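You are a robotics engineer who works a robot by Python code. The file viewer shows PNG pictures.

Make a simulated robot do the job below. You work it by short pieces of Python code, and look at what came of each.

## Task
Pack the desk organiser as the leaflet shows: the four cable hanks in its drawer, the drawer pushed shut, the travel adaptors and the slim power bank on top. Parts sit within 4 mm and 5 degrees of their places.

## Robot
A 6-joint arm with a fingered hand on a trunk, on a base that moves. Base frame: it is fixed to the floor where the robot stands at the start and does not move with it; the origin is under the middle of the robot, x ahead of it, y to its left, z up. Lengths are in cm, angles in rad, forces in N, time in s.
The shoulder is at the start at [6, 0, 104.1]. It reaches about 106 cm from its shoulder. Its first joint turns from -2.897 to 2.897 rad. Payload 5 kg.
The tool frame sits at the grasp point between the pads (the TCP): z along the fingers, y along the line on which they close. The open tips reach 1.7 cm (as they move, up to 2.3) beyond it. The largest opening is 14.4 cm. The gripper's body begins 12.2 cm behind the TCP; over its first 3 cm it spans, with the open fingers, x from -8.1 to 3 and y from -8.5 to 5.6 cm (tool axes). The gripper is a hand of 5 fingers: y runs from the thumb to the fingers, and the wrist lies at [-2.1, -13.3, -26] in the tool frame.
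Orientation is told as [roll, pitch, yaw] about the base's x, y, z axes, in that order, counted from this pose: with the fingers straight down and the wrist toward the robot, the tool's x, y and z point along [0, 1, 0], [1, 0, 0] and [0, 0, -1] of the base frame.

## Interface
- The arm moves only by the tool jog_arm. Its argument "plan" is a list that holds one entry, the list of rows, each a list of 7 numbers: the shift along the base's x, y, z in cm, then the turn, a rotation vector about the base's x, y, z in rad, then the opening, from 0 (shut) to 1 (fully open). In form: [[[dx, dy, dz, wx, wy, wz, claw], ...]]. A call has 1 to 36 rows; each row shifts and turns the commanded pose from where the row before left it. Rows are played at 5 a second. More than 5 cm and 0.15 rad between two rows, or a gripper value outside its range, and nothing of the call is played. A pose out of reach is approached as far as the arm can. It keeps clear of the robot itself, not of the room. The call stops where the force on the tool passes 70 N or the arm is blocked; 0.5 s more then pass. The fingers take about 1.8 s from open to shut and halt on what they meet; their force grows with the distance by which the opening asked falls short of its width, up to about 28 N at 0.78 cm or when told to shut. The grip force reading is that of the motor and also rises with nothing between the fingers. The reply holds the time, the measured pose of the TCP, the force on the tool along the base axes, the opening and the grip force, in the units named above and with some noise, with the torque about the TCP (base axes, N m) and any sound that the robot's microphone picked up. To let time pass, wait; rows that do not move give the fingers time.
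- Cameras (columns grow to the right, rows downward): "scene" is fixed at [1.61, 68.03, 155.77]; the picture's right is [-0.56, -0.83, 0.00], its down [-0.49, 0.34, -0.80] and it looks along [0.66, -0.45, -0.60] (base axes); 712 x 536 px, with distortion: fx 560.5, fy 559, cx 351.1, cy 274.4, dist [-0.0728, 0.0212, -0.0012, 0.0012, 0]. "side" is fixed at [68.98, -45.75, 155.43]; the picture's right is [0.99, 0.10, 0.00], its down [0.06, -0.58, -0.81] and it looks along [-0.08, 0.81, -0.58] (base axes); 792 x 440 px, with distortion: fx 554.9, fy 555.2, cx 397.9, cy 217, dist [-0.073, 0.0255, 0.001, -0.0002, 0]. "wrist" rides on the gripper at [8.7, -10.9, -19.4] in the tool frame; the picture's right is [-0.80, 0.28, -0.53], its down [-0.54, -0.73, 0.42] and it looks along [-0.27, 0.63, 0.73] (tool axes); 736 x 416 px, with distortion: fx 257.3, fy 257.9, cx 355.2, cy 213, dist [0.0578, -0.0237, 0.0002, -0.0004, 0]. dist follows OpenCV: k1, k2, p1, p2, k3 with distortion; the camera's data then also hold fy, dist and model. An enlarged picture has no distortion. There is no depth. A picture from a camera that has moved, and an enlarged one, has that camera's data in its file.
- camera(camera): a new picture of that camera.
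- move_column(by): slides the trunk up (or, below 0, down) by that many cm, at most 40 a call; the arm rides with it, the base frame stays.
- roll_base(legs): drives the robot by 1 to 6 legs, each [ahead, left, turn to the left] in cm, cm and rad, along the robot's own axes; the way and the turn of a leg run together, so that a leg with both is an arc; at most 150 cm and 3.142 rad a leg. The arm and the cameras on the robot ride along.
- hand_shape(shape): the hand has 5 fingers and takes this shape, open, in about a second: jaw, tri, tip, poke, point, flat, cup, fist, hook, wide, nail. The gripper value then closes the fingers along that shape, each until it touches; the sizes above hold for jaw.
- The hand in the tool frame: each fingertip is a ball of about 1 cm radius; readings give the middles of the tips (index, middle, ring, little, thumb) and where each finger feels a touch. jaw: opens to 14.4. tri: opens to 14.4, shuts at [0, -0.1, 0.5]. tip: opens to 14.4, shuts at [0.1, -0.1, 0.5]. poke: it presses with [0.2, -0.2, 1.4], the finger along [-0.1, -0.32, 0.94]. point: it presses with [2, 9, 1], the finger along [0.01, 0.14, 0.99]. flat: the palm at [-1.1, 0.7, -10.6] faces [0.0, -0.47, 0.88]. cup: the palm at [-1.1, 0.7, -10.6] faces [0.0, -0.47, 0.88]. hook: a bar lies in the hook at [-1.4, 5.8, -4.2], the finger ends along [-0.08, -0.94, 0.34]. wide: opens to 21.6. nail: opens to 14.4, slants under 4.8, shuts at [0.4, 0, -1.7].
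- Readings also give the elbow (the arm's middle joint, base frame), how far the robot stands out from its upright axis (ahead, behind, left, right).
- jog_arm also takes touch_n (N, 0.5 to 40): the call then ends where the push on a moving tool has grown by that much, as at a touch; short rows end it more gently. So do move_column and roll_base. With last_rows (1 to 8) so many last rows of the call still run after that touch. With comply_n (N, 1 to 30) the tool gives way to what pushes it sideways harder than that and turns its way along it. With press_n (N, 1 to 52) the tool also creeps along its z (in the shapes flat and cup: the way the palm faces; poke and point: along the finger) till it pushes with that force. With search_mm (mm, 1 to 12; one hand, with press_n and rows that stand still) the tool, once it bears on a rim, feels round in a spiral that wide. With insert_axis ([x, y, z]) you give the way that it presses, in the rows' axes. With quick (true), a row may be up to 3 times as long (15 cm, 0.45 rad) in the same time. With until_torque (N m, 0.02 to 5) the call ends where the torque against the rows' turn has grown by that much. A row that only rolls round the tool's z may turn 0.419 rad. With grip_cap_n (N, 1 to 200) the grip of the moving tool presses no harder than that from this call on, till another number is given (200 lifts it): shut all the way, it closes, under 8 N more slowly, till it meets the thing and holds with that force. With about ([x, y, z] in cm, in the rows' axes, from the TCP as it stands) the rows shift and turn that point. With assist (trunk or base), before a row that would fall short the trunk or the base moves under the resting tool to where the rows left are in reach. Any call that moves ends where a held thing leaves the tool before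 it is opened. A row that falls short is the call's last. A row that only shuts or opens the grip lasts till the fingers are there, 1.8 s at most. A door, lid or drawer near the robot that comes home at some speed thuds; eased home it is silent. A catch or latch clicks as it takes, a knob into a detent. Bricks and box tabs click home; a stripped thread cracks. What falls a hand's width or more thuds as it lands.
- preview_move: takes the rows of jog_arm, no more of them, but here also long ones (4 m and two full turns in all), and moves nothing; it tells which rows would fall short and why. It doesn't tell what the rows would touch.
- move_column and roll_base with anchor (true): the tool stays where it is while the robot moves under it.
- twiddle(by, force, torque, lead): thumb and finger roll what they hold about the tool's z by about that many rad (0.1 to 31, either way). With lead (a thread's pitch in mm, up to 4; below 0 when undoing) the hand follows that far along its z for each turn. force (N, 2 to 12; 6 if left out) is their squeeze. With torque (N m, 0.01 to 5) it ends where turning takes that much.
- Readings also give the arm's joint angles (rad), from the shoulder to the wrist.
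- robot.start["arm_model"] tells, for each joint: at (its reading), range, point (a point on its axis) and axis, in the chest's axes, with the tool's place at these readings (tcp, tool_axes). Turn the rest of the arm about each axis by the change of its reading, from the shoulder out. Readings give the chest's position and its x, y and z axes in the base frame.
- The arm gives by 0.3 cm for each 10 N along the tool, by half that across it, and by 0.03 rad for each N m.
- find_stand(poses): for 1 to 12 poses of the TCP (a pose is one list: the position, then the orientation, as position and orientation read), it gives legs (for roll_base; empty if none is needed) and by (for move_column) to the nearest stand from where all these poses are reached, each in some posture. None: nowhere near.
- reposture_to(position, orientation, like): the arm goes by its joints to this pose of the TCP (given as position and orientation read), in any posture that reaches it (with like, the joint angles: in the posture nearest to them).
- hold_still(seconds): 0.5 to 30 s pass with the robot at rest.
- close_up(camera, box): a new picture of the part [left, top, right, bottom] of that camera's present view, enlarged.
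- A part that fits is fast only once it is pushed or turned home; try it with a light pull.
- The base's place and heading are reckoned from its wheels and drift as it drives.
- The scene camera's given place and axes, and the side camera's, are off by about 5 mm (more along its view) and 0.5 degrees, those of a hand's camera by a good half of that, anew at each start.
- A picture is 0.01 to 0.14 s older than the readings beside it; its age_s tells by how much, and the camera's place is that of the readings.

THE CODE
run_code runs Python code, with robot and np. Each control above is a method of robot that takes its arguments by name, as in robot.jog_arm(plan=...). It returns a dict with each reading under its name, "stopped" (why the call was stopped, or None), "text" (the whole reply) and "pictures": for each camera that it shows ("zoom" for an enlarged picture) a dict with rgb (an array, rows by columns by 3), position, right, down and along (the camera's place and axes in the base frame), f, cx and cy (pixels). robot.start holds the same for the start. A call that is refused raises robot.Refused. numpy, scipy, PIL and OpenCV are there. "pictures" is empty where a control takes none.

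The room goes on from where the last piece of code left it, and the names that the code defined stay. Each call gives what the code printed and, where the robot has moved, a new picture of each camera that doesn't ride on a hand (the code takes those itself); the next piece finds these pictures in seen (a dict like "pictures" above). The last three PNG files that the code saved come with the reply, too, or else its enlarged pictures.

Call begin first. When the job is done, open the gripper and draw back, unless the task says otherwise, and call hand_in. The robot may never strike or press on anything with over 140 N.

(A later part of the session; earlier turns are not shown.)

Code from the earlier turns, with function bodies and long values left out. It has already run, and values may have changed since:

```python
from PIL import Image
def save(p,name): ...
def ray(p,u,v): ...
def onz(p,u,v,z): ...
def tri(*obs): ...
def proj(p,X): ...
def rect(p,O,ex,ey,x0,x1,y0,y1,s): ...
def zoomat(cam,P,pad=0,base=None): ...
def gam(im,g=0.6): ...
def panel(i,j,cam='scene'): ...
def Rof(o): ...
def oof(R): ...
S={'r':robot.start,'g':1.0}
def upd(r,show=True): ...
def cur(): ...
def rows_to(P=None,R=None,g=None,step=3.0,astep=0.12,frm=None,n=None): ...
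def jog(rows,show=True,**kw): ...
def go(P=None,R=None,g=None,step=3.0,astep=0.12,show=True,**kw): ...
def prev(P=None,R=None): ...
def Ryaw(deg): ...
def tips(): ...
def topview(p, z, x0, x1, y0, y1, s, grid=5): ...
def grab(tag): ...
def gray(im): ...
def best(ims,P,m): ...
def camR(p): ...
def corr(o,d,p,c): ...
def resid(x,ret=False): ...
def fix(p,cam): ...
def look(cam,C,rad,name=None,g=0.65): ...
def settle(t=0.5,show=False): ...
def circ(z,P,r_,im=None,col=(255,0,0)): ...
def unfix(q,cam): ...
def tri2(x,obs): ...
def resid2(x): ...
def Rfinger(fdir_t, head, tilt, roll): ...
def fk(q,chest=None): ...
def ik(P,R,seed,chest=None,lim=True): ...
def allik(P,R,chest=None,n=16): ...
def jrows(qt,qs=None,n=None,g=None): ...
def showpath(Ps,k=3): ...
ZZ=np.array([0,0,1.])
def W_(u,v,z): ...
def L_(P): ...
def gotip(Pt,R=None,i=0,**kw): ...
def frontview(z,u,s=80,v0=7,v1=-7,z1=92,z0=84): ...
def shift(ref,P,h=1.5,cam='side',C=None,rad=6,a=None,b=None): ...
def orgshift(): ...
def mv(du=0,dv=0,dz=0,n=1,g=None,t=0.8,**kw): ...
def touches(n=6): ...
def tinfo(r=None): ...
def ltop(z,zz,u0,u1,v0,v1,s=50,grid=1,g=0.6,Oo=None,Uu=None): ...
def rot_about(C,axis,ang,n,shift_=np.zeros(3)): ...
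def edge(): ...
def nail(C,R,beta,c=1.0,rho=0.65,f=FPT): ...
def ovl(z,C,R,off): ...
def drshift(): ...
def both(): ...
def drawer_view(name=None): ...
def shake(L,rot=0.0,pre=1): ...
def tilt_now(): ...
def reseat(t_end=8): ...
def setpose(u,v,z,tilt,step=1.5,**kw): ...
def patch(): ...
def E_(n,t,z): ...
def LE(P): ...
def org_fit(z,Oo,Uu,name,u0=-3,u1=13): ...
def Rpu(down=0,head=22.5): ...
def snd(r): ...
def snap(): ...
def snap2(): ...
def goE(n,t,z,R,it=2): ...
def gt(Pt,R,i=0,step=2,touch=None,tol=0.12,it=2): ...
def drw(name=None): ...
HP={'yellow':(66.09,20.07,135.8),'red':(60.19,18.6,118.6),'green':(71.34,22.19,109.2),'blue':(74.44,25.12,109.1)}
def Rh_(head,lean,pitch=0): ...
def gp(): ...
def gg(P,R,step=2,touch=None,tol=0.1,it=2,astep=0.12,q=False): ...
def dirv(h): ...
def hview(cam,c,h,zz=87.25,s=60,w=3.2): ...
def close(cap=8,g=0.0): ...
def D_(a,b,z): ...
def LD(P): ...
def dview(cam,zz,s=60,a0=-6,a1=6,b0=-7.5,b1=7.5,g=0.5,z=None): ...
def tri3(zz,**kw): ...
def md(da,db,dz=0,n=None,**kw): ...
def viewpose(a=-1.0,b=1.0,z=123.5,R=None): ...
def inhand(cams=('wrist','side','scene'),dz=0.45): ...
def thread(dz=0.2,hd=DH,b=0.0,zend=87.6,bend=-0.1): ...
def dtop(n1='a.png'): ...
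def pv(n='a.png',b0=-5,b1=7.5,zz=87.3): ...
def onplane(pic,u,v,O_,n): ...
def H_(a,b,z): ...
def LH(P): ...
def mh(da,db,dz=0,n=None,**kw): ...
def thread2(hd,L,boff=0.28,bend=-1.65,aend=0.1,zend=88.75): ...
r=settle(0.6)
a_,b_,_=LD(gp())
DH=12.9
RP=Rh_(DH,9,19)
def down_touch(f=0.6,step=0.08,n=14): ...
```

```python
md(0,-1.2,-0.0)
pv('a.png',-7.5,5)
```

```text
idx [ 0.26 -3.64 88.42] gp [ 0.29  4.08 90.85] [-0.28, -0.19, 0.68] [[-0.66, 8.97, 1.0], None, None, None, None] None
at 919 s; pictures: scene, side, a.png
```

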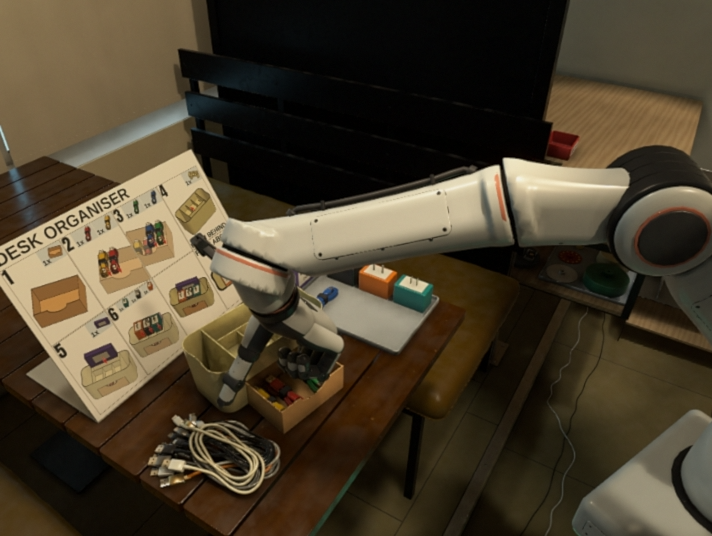

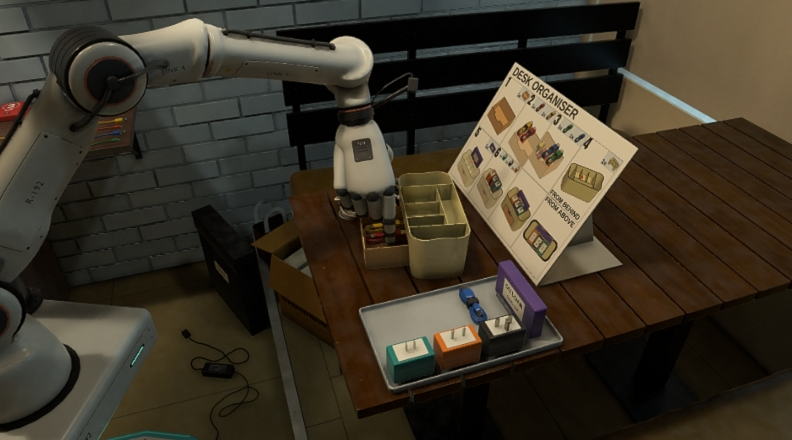

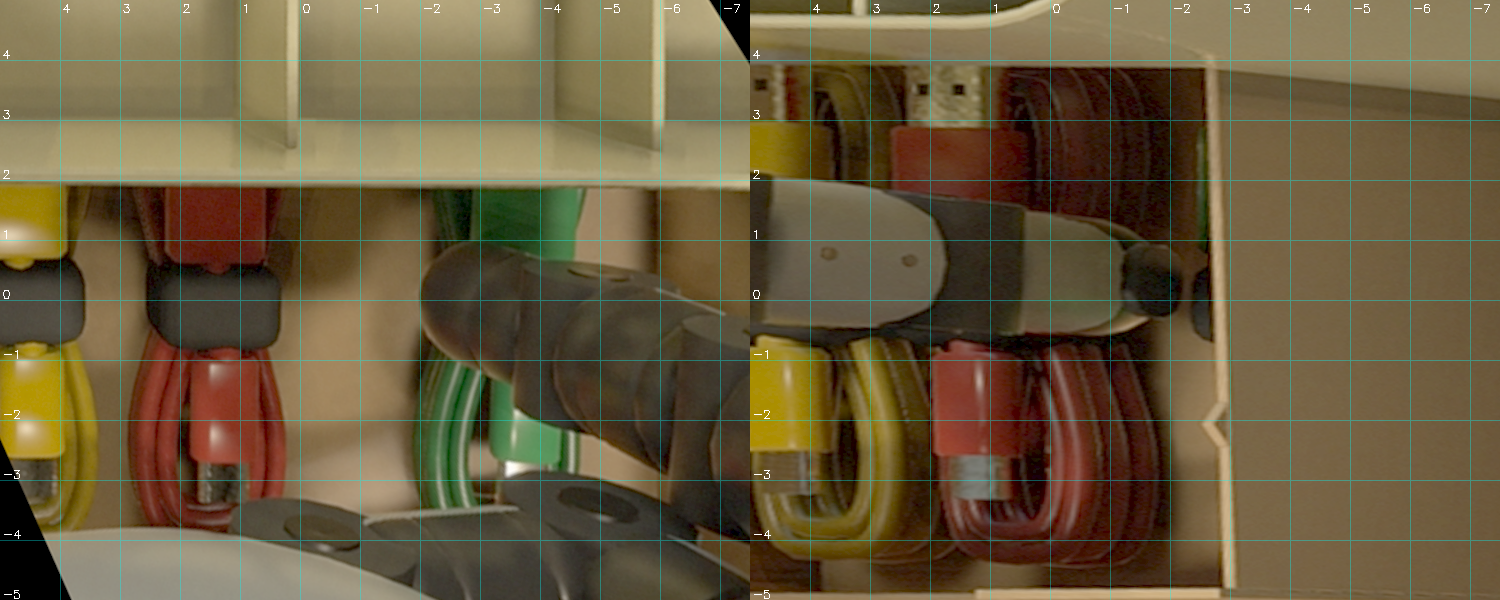

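```python
for k in range(3):
    r=settle(0.5); print(LD(tips()[0]),r['fingertips'][0],r['width'],r['mean force'],r.get('touch'),r['grip_force'])
pv('a.png',-7.5,5)
z=look('wrist',D_(0,-3,88),6,'b.png')
```

```text
[ 0.4  -2.5  88.36] [0.12, 7.02, 0.74] 12.85 [0.07, 0.11, 1.32] [[-0.61, 7.84, 1.44], None, None, None, None] 0.0
[ 0.36 -2.61 88.49] [0.11, 7.08, 0.57] 12.81 [-0.25, 0.16, 1.21] [[-0.55, 7.86, 1.44], None, None, None, None] 0.1
[ 0.34 -2.39 88.48] [0.07, 6.88, 0.65] 12.95 [-0.46, -0.31, 1.11] [[-0.59, 7.71, 1.52], None, None, None, None] 0.1
at 926 s; pictures: scene, side, a.png, b.png
```

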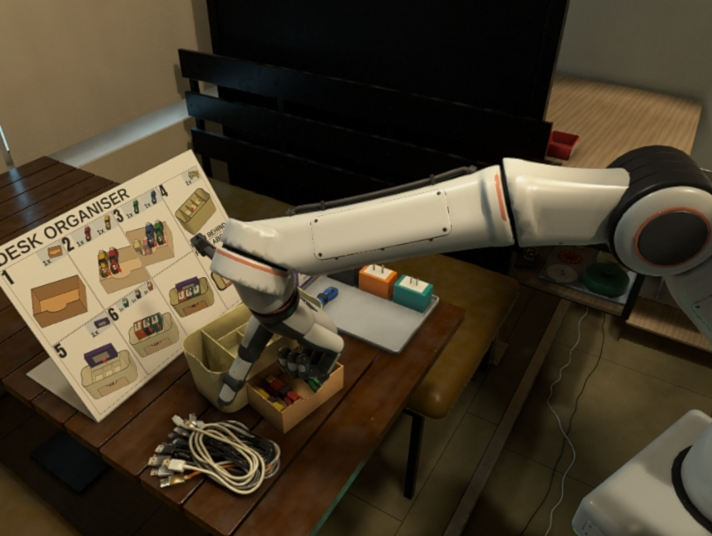

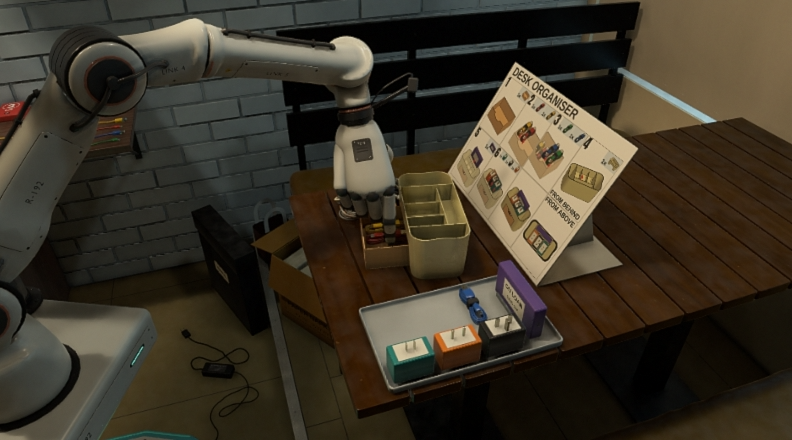

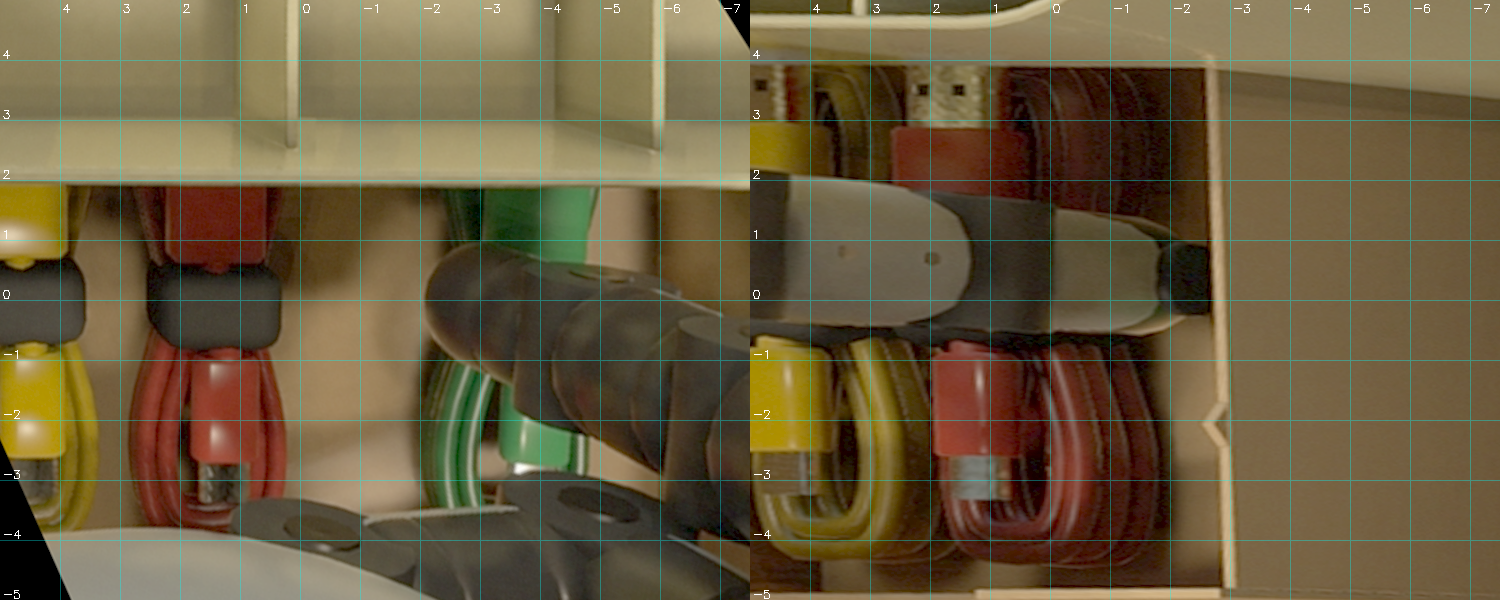

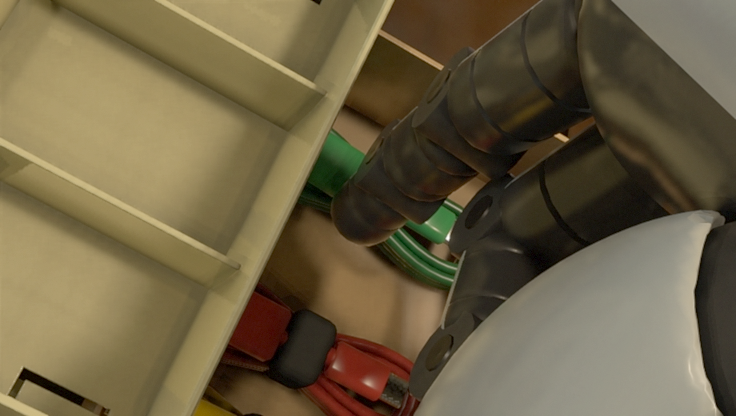

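```python
md(0,0,1.0,n=2)
print(S['r']['fingertips'][0],S['r']['width'])
gt(D_(-0.5,-2,98),RP,0,step=2,it=1)
viewpose(); dtop()
```

```text
idx [ 0.2  -3.41 89.17] gp [ 0.19  4.22 91.72] [0.12, -0.16, -0.46] None None
[0.06, 8.03, 0.42] 13.72
tip [-3.26 -2.32 98.01] [-0.05, -0.22, 0.02]
[[ -6.62  -9.86  97.44]
 [ -9.04  -3.83 106.71]
 [-11.42  -3.6  107.51]
 [-13.24  -3.66 108.28]
 [ -6.67   5.68 102.95]]
at 935 s; pictures: scene, side, a.png
```

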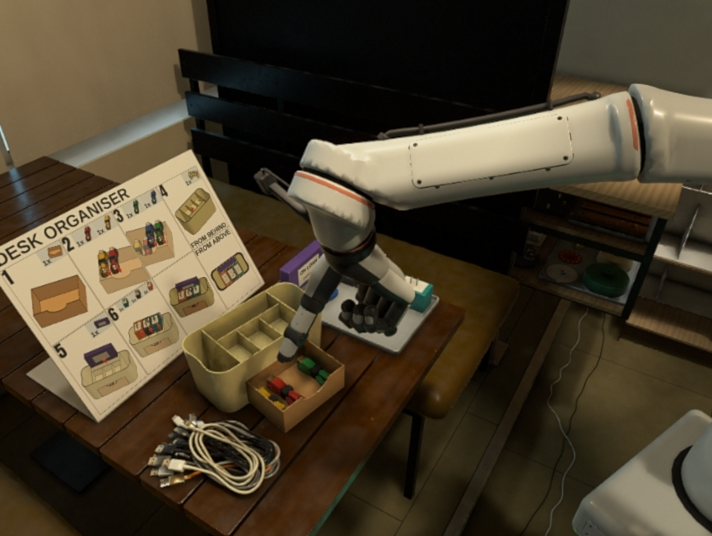

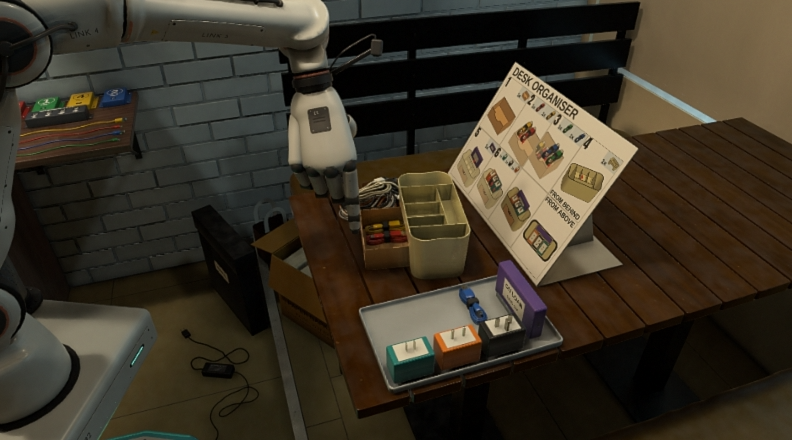

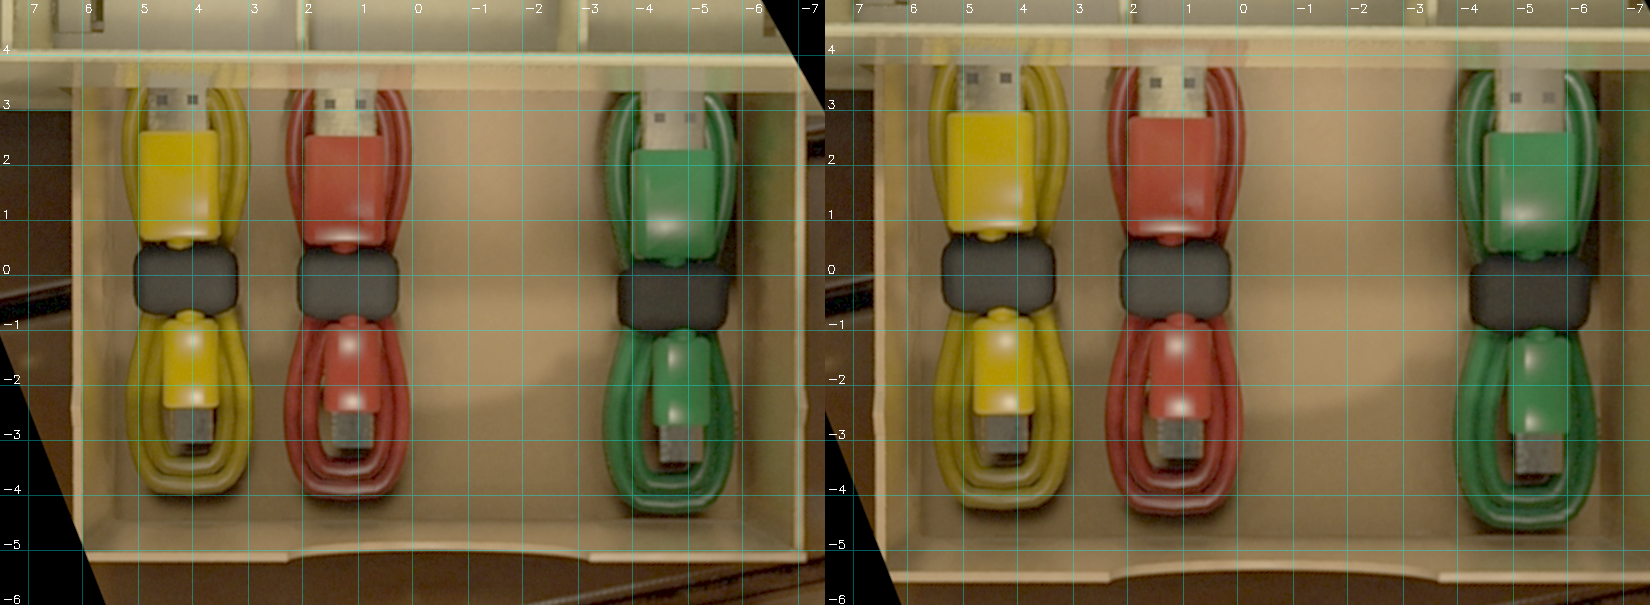

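```python
Dc=D_(-0.05,-0.25,0); DH=13.1; RP=Rh_(DH,9,19)
def flick(a,b,da,db,zstart=88.75,tn=0.7,R=None,extra=0.0):
    R=RP if R is None else R
    gt(D_(a-0.4,b+0.5,94),R,0,step=2,it=1)
    gt(D_(a,b,zstart+0.6),R,0,step=1.2,touch=2,it=1)
    gt(D_(a,b,zstart),R,0,step=0.4,it=2,tol=0.08)
    print('start',LD(tips()[0]))
    d=da*dirv(DH)+db*dirv(DH+90); g=S['g']
    rows=[[0,0,-0.06,0,0,0,g]]*12+[[0,0,-extra,0,0,0,g]]+[[*map(float,d/3),0,0,0,g]]*3+[[0,0,0,0,0,0,g]]*2+[[0,0,0.4,0,0,0,g]]*2
    r=robot.jog_arm(plan=[rows],touch_n=tn,last_rows=8); upd(r,False); print(r['stopped']); settle()
    print('end',LD(tips()[0]),S['r']['fingertips'][0])
flick(0.15,-4.35,0.42,0.3)
gt(D_(-0.5,-3,98),RP,0,step=2,it=1)
viewpose(); dtop()
```

```text
tip [-3.16 -4.08 93.97] [-0.18, 0.04, 0.18]
tip [-2.77 -4.52 89.28] [0.57, 0.03, -0.12]
tip [-2.65 -4.48 88.85] [-0.31, -0.29, 0.03]
start [ 0.24 -4.3  88.85]
None
end [ 0.53 -4.02 88.97] [-0.02, 8.1, 0.39]
tip [-3.48 -3.18 98.11] [0.07, -0.04, 0.39]
[[ -6.54  -9.98  97.48]
 [ -8.85  -4.06 106.74]
 [-11.23  -3.85 107.56]
 [-13.05  -3.91 108.34]
 [ -6.53   5.5  103.05]]
at 957 s; pictures: scene, side, a.png
```

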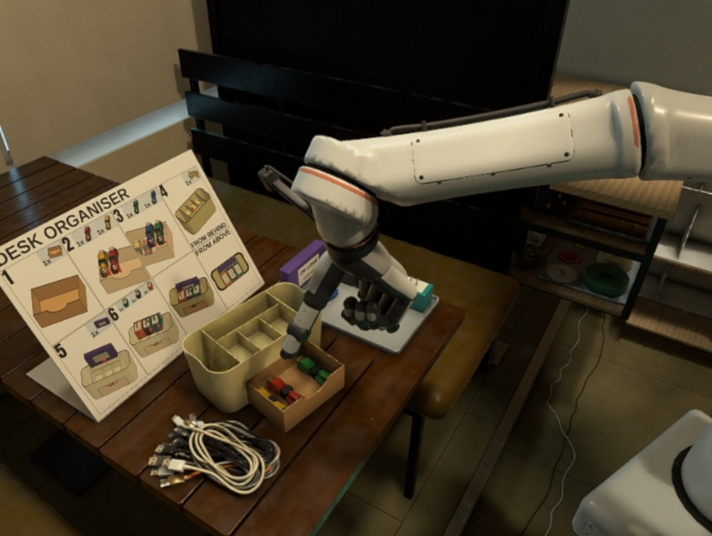

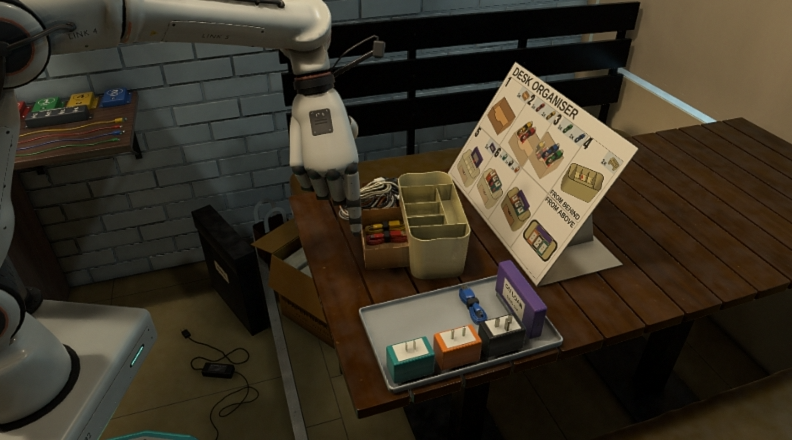

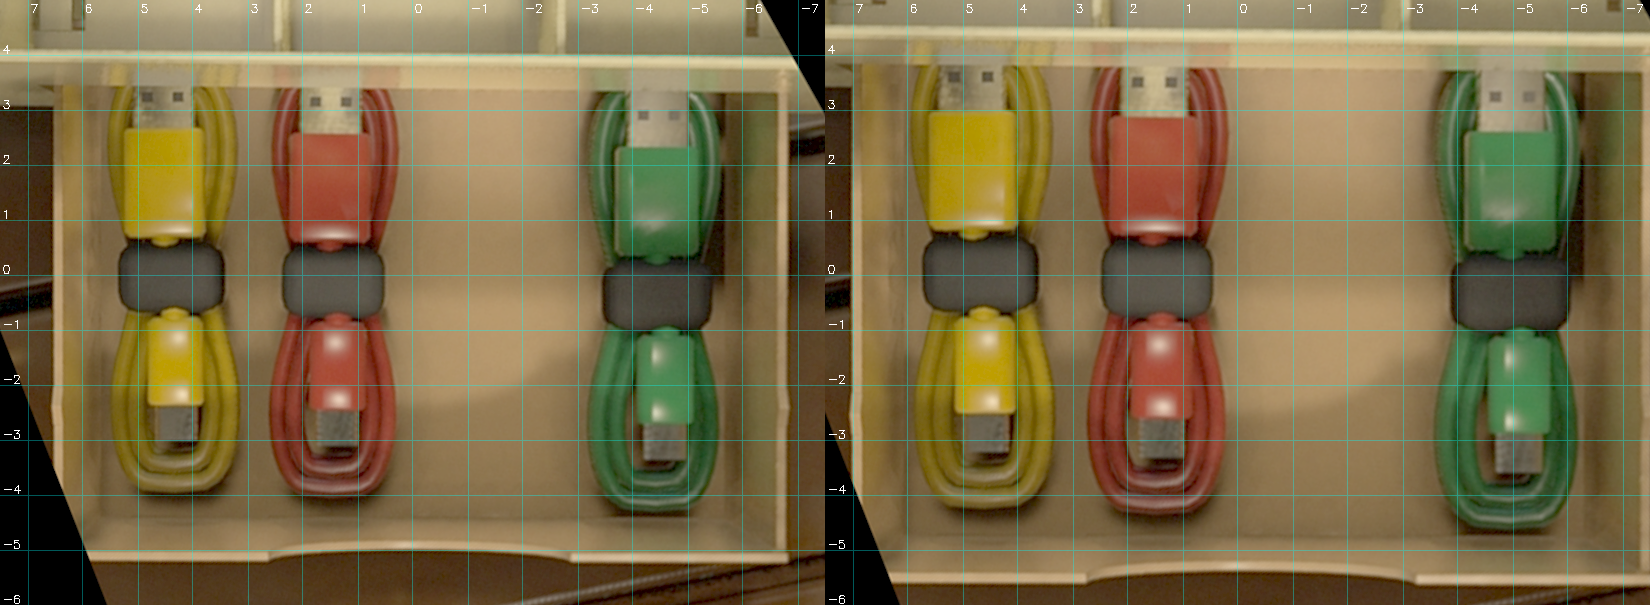

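```python
gt(D_(-0.3,-4,94),RP,0,step=2,it=1)
gt(D_(0.1,-4.5,89.3),RP,0,step=1.2,touch=2,it=1)
gt(D_(0.1,-4.5,88.6),RP,0,step=0.4,it=2,tol=0.08)
pv('b.png',-7.5,5)
def q(da,db,dz,n=1,show=True):
    d=da*dirv(DH)+db*dirv(DH+90)+dz*ZZ
    r=robot.jog_arm(plan=[[[*map(float,d/n),0,0,0,S['g']]]*n]); upd(r,False)
    if show: print(r['clock'],LD(tips()[0]),r['fingertips'][0],r['ft_force'],r.get('touch'))
    return r
for k in range(7):
    r=q(0,0,-0.1)
    if r.get('touch'): break
r=q(0,0,-0.05)
r=q(0.52,0.32,0,3)
r=q(0,0,0.8,2)
settle()
gt(D_(-0.5,-3,98),RP,0,step=2,it=1)
viewpose(); dtop()
```

```text
tip [-3.04 -4.2  94.04] [-0.03, -0.07, -0.2]
tip [-2.76 -4.81 89.36] [-0.02, -0.02, -0.09]
tip [-2.74 -4.65 88.58] [-0.04, -0.02, 0.16]
969.8 [ 0.07 -4.56 88.55] [-0.02, 8.1, 0.39] [0.4, -0.1, -0.2] None
970.6 [ 0.14 -4.55 88.34] [-0.02, 8.1, 0.39] [0.5, 0.9, -0.8] None
971.4 [ 0.11 -4.64 88.26] [-0.02, 8.1, 0.39] [0.5, -0.1, -0.4] [[-0.12, 8.41, 1.33], None, None, None, None]
971.9 [ 0.11 -4.65 88.25] [-0.02, 8.1, 0.39] [0.3, -0.1, 0.7] [[-0.14, 8.42, 1.23], None, None, None, None]
973.1 [ 0.52 -4.27 88.25] [-0.02, 8.1, 0.39] [-0.8, -0.1, 0.5] [[-0.12, 8.47, 1.2], None, None, None, None]
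974.0 [ 0.58 -4.36 89.07] [-0.02, 8.1, 0.39] [-0.2, 0.0, 1.8] None
tip [-3.41 -3.16 97.98] [-0.16, -0.11, -0.17]
[[ -6.84  -9.69  97.71]
 [ -9.12  -3.75 106.96]
 [-11.5   -3.53 107.79]
 [-13.31  -3.59 108.57]
 [ -6.77   5.79 103.26]]
at 980 s; pictures: scene, side, b.png, a.png
```

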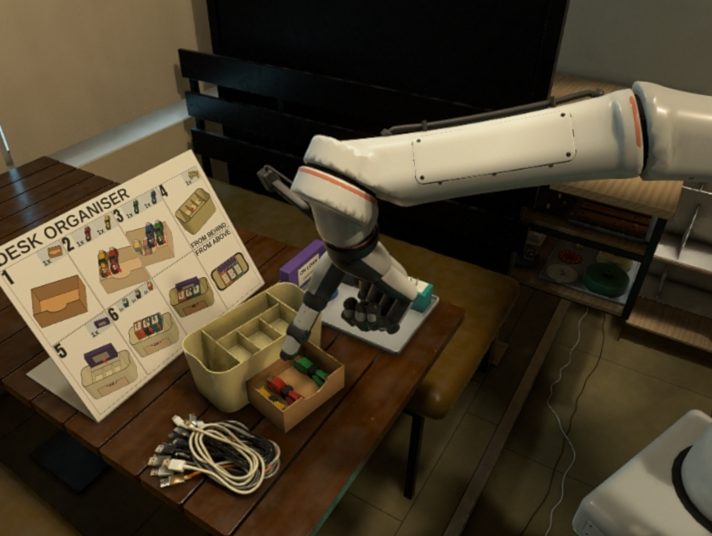

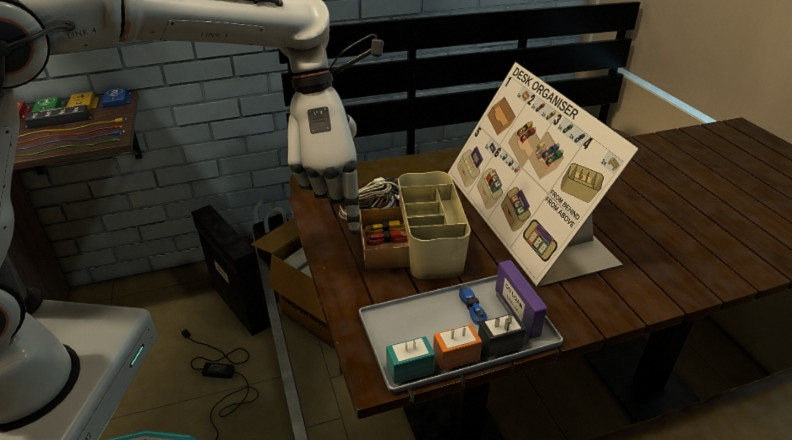

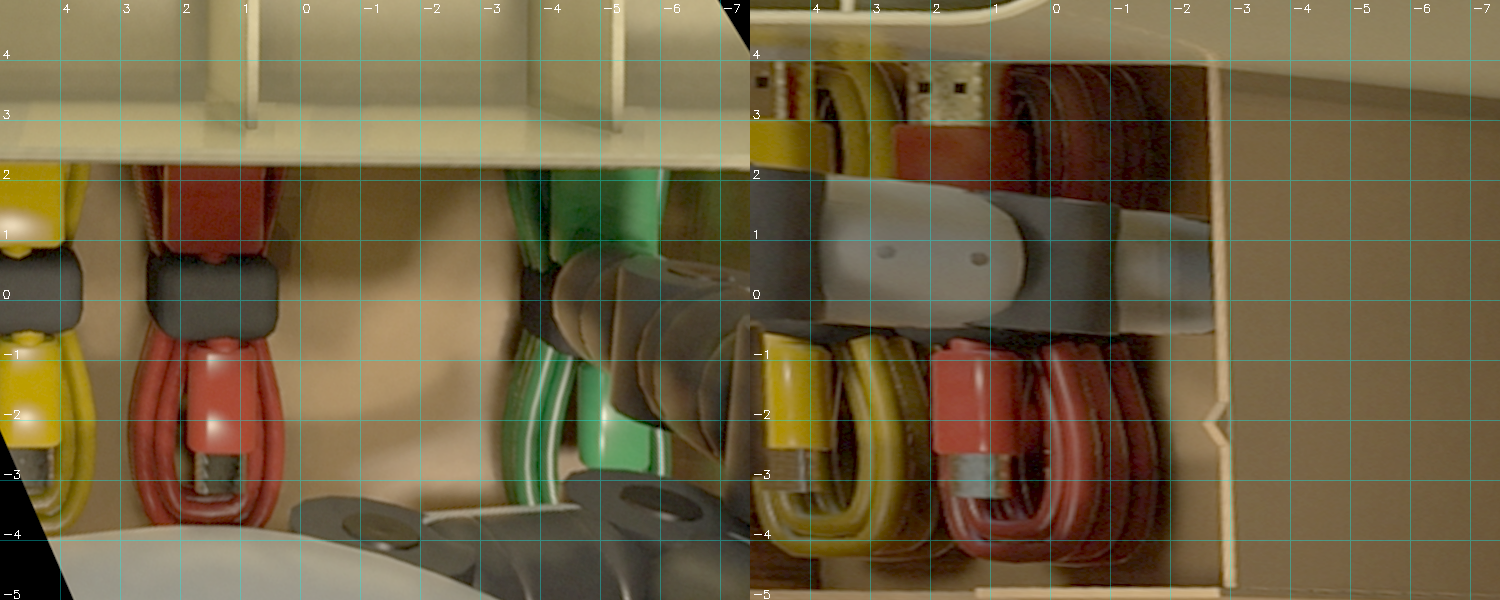

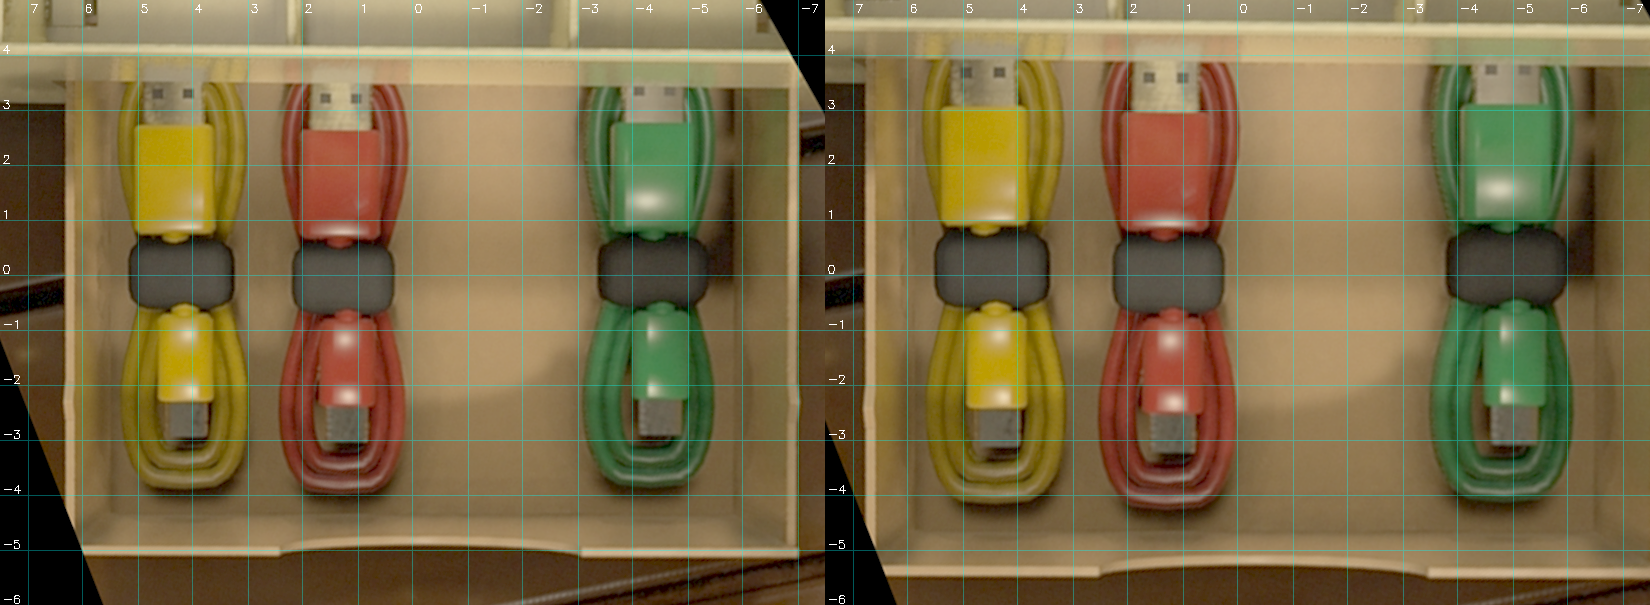

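```python
x,y,h=HP['blue']
gg(D_(-5,-4,104),Rh_(DH,5),step=3,it=1)
go(g=0.19,show=False)
gg(np.array([66,29,104]),Rh_(60,5),step=3,it=1)
gg(np.array([x,y,101]),Rh_(h,6),step=3,it=1)
gg(np.array([x,y,95]),Rh_(h,6),step=1.5,touch=2,it=2)
print(S['r']['joint angles'],S['r']['width'])
Image.fromarray(np.hstack([hview(c,(x,y),h,w=3.2,s=60) for c in ('wrist','side','scene')])).save('a.png')
Hc=np.array([x,y,0.])
zs=look('side',[79,24,91],9,'b.png')
Image.fromarray(ltop(zs,92.3,-9,8,-11,3,45,1,0.6,Hc,dirv(h))).save('c.png')
```

```text
gp [ 54.23  35.82 103.91] local [ -7.62  -4.54 103.91] F [-0.12, 0.01, -0.15] w 13.72
gp [ 65.9   28.85 103.95] local [  2.31 -13.84 103.95] F [-0.05, 0.25, -0.02] w 2.88
gp [ 74.39  25.12 100.87] local [  9.81 -19.29 100.87] F [0.1, -0.06, 0.11] w 2.88
gp [74.22 25.05 94.8 ] local [  9.63 -19.32  94.8 ] F [0.31, -0.06, 0.21] w 2.88
[-0.271, 0.49, 0.0, 1.48, 0.082, 0.627, -0.353] 2.88
at 998 s; pictures: scene, side, a.png, b.png, c.png
```

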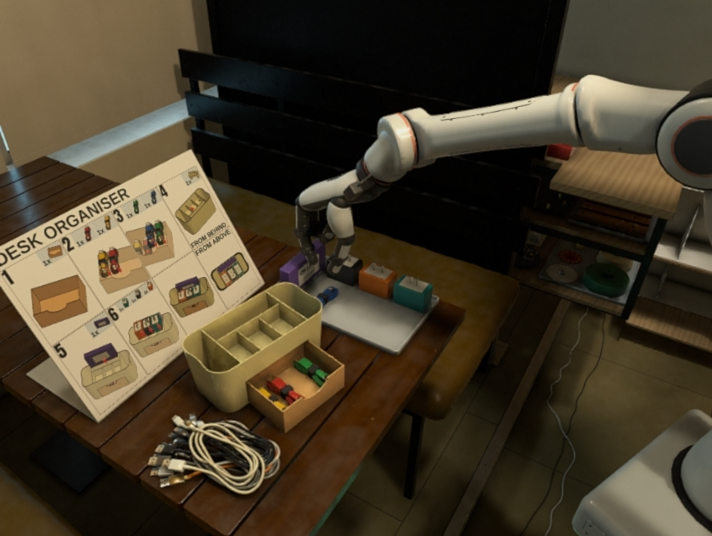

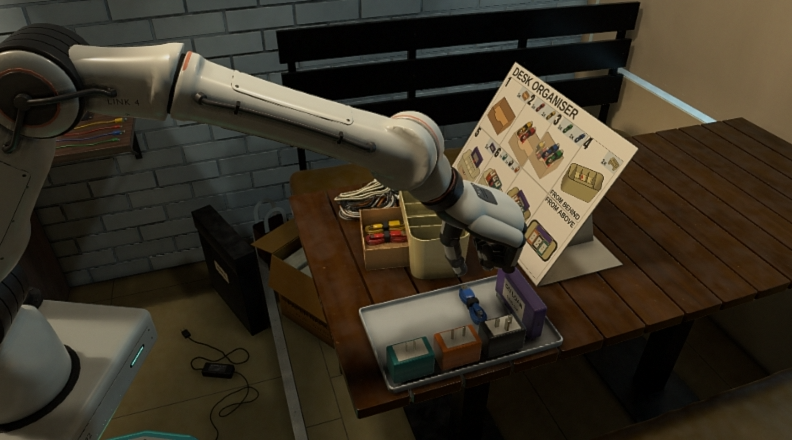

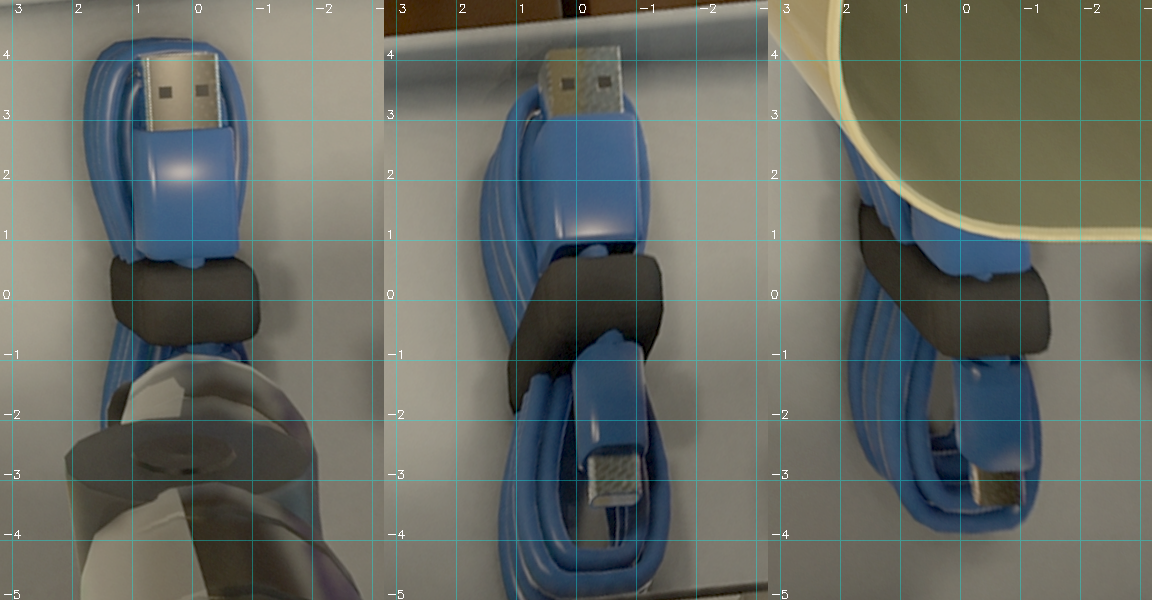

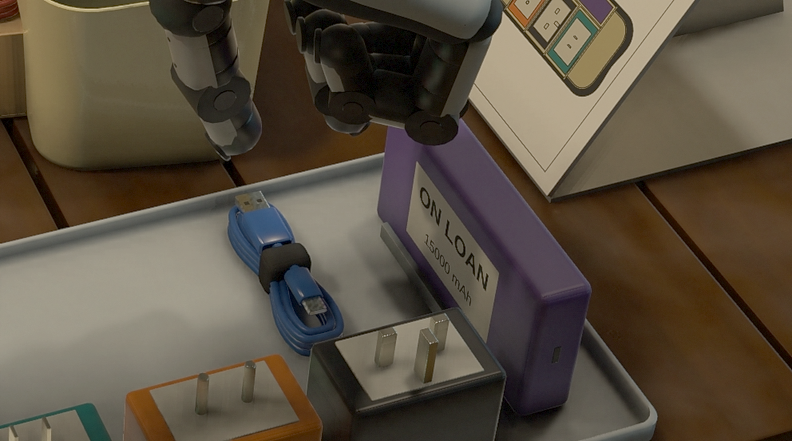

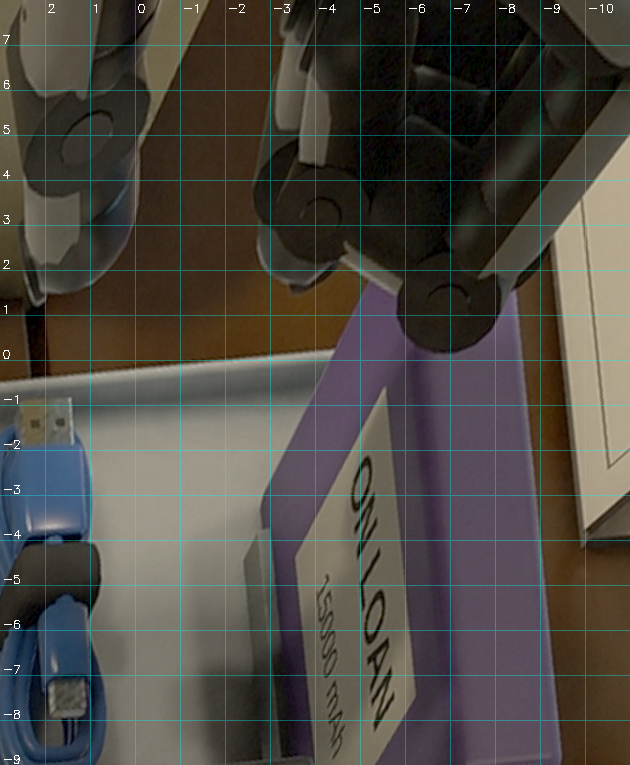

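```python
Hc=np.array([x,y,0.])-0.22*dirv(h+90)-0.05*dirv(h); h=113.0
RG=Rh_(h,6,-5)
gg(H_(0,0.3,92),RG,step=1.2,touch=1.5,it=2)
gg(H_(0,0.25,89),RG,step=0.8,touch=1.2,it=2)
z=look('scene',H_(0,-3,91),7,'a.png')
st=gg(H_(0,0.2,87.4),RG,step=0.3,touch=1.2,it=1)
print(LH(tips()[[0,4]]),S['r'].get('touch'))
z=look('wrist',H_(0,-1,87.5),6,'b.png'); z=look('side',[79,23,91],8,'c.png')
```

```text
gp [74.51 25.19 91.92] local [  9.93 -19.25  91.92] F [-0.09, 0.02, 0.06] w 2.88
gp [74.34 24.9  89.23] local [  9.71 -19.49  89.23] F [0.45, -0.2, 0.38] w 2.88
gp [74.51 25.17 87.31] local [  9.93 -19.26  87.31] F [-0.21, -0.06, 0.03] w 2.88
[[ 0.16 -2.22 87.52]
 [ 0.02  2.57 87.17]] None
at 1007 s; pictures: scene, side, a.png, b.png, c.png
```

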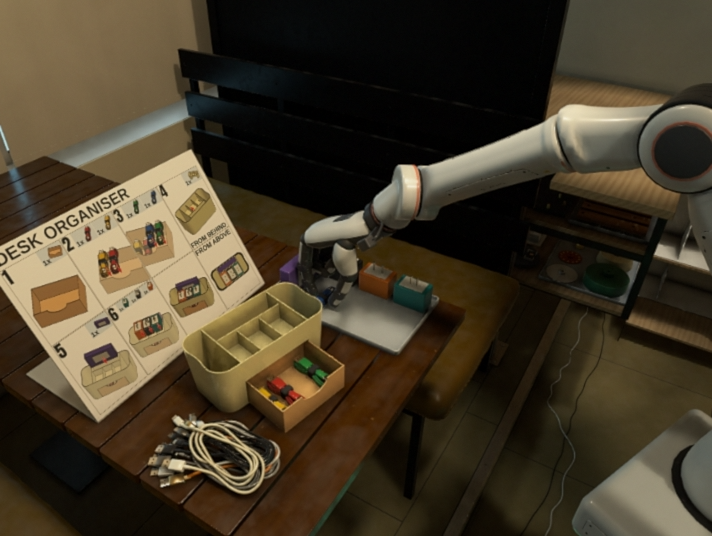

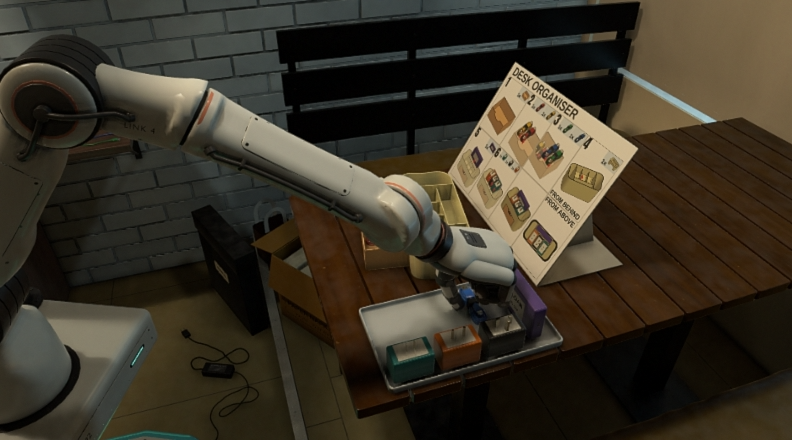

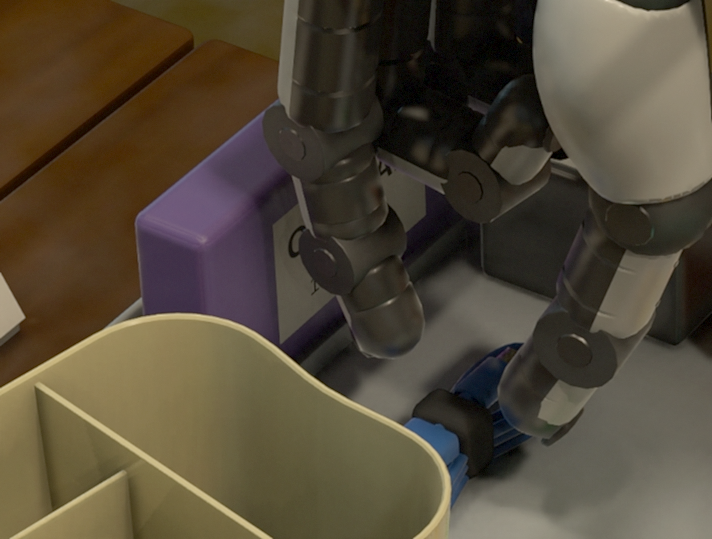

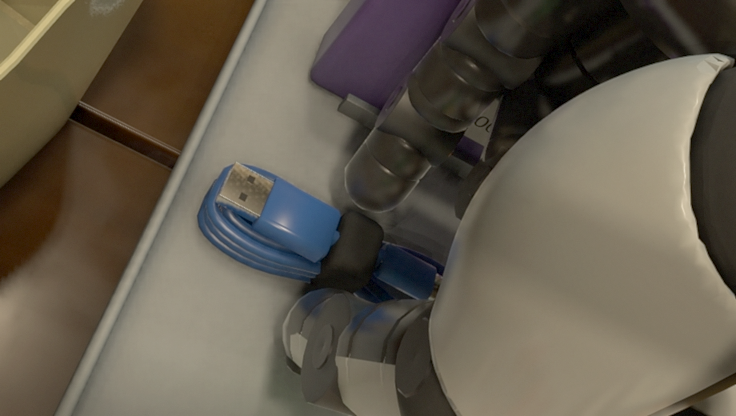

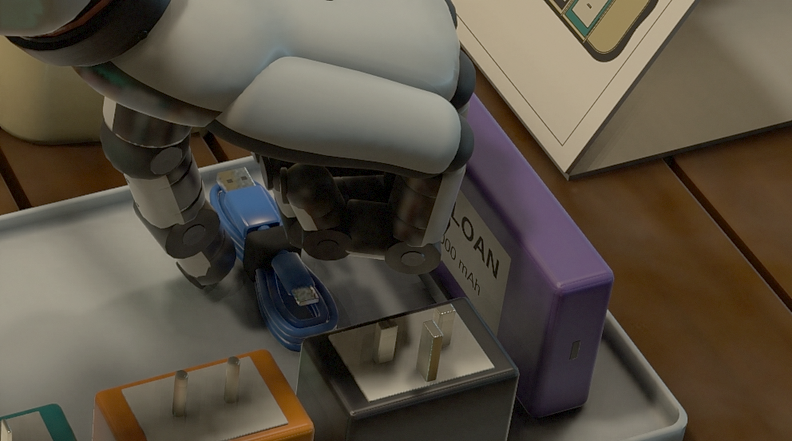

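```python
mh(-0.08,0); mh(0,1.2); 
b_=LH(gp())[1]
gg(H_(0.0,b_-0.3,87.0),Rh_(h,6),step=0.3,astep=0.03,touch=1.5,it=2); print(LH(gp()))
z=look('wrist',H_(0,0,87.5),6,'a.png')
close(); print(LH(gp()))
jog([[0,0,0.5,0,0,0,0]]*3+[[0,0,1.5,0,0,0,0]]*5,show=False); r=settle(); print(r['width'],r['mean force'])
Image.fromarray(inhand()).save('b.png')
z=look('scene',gp(),6,'c.png')
```

```text
gp [-0.    0.19 87.51] [0.03, 0.11, -0.09] None None
gp [-0.13  1.33 87.33] [-0.42, 0.02, 0.39] None None
gp [73.71 24.78 87.04] local [  9.07 -19.48  87.04] F [-0.4, -0.34, -0.1] w 2.88
[ 0.04  1.02 87.04]
w 1.78 gf 8.4 F [0.08, -0.27, -0.08] touch [[0.1, 0.97, 0.59], None, None, None, [0.06, -0.96, 0.36]] ft [0.03, 1.74, 0.55] [0.03, -1.9, 0.4]
[-0.    1.   86.99]
1.61 [-0.34, -0.1, -0.37]
at 1016 s; pictures: scene, side, a.png, b.png, c.png
```

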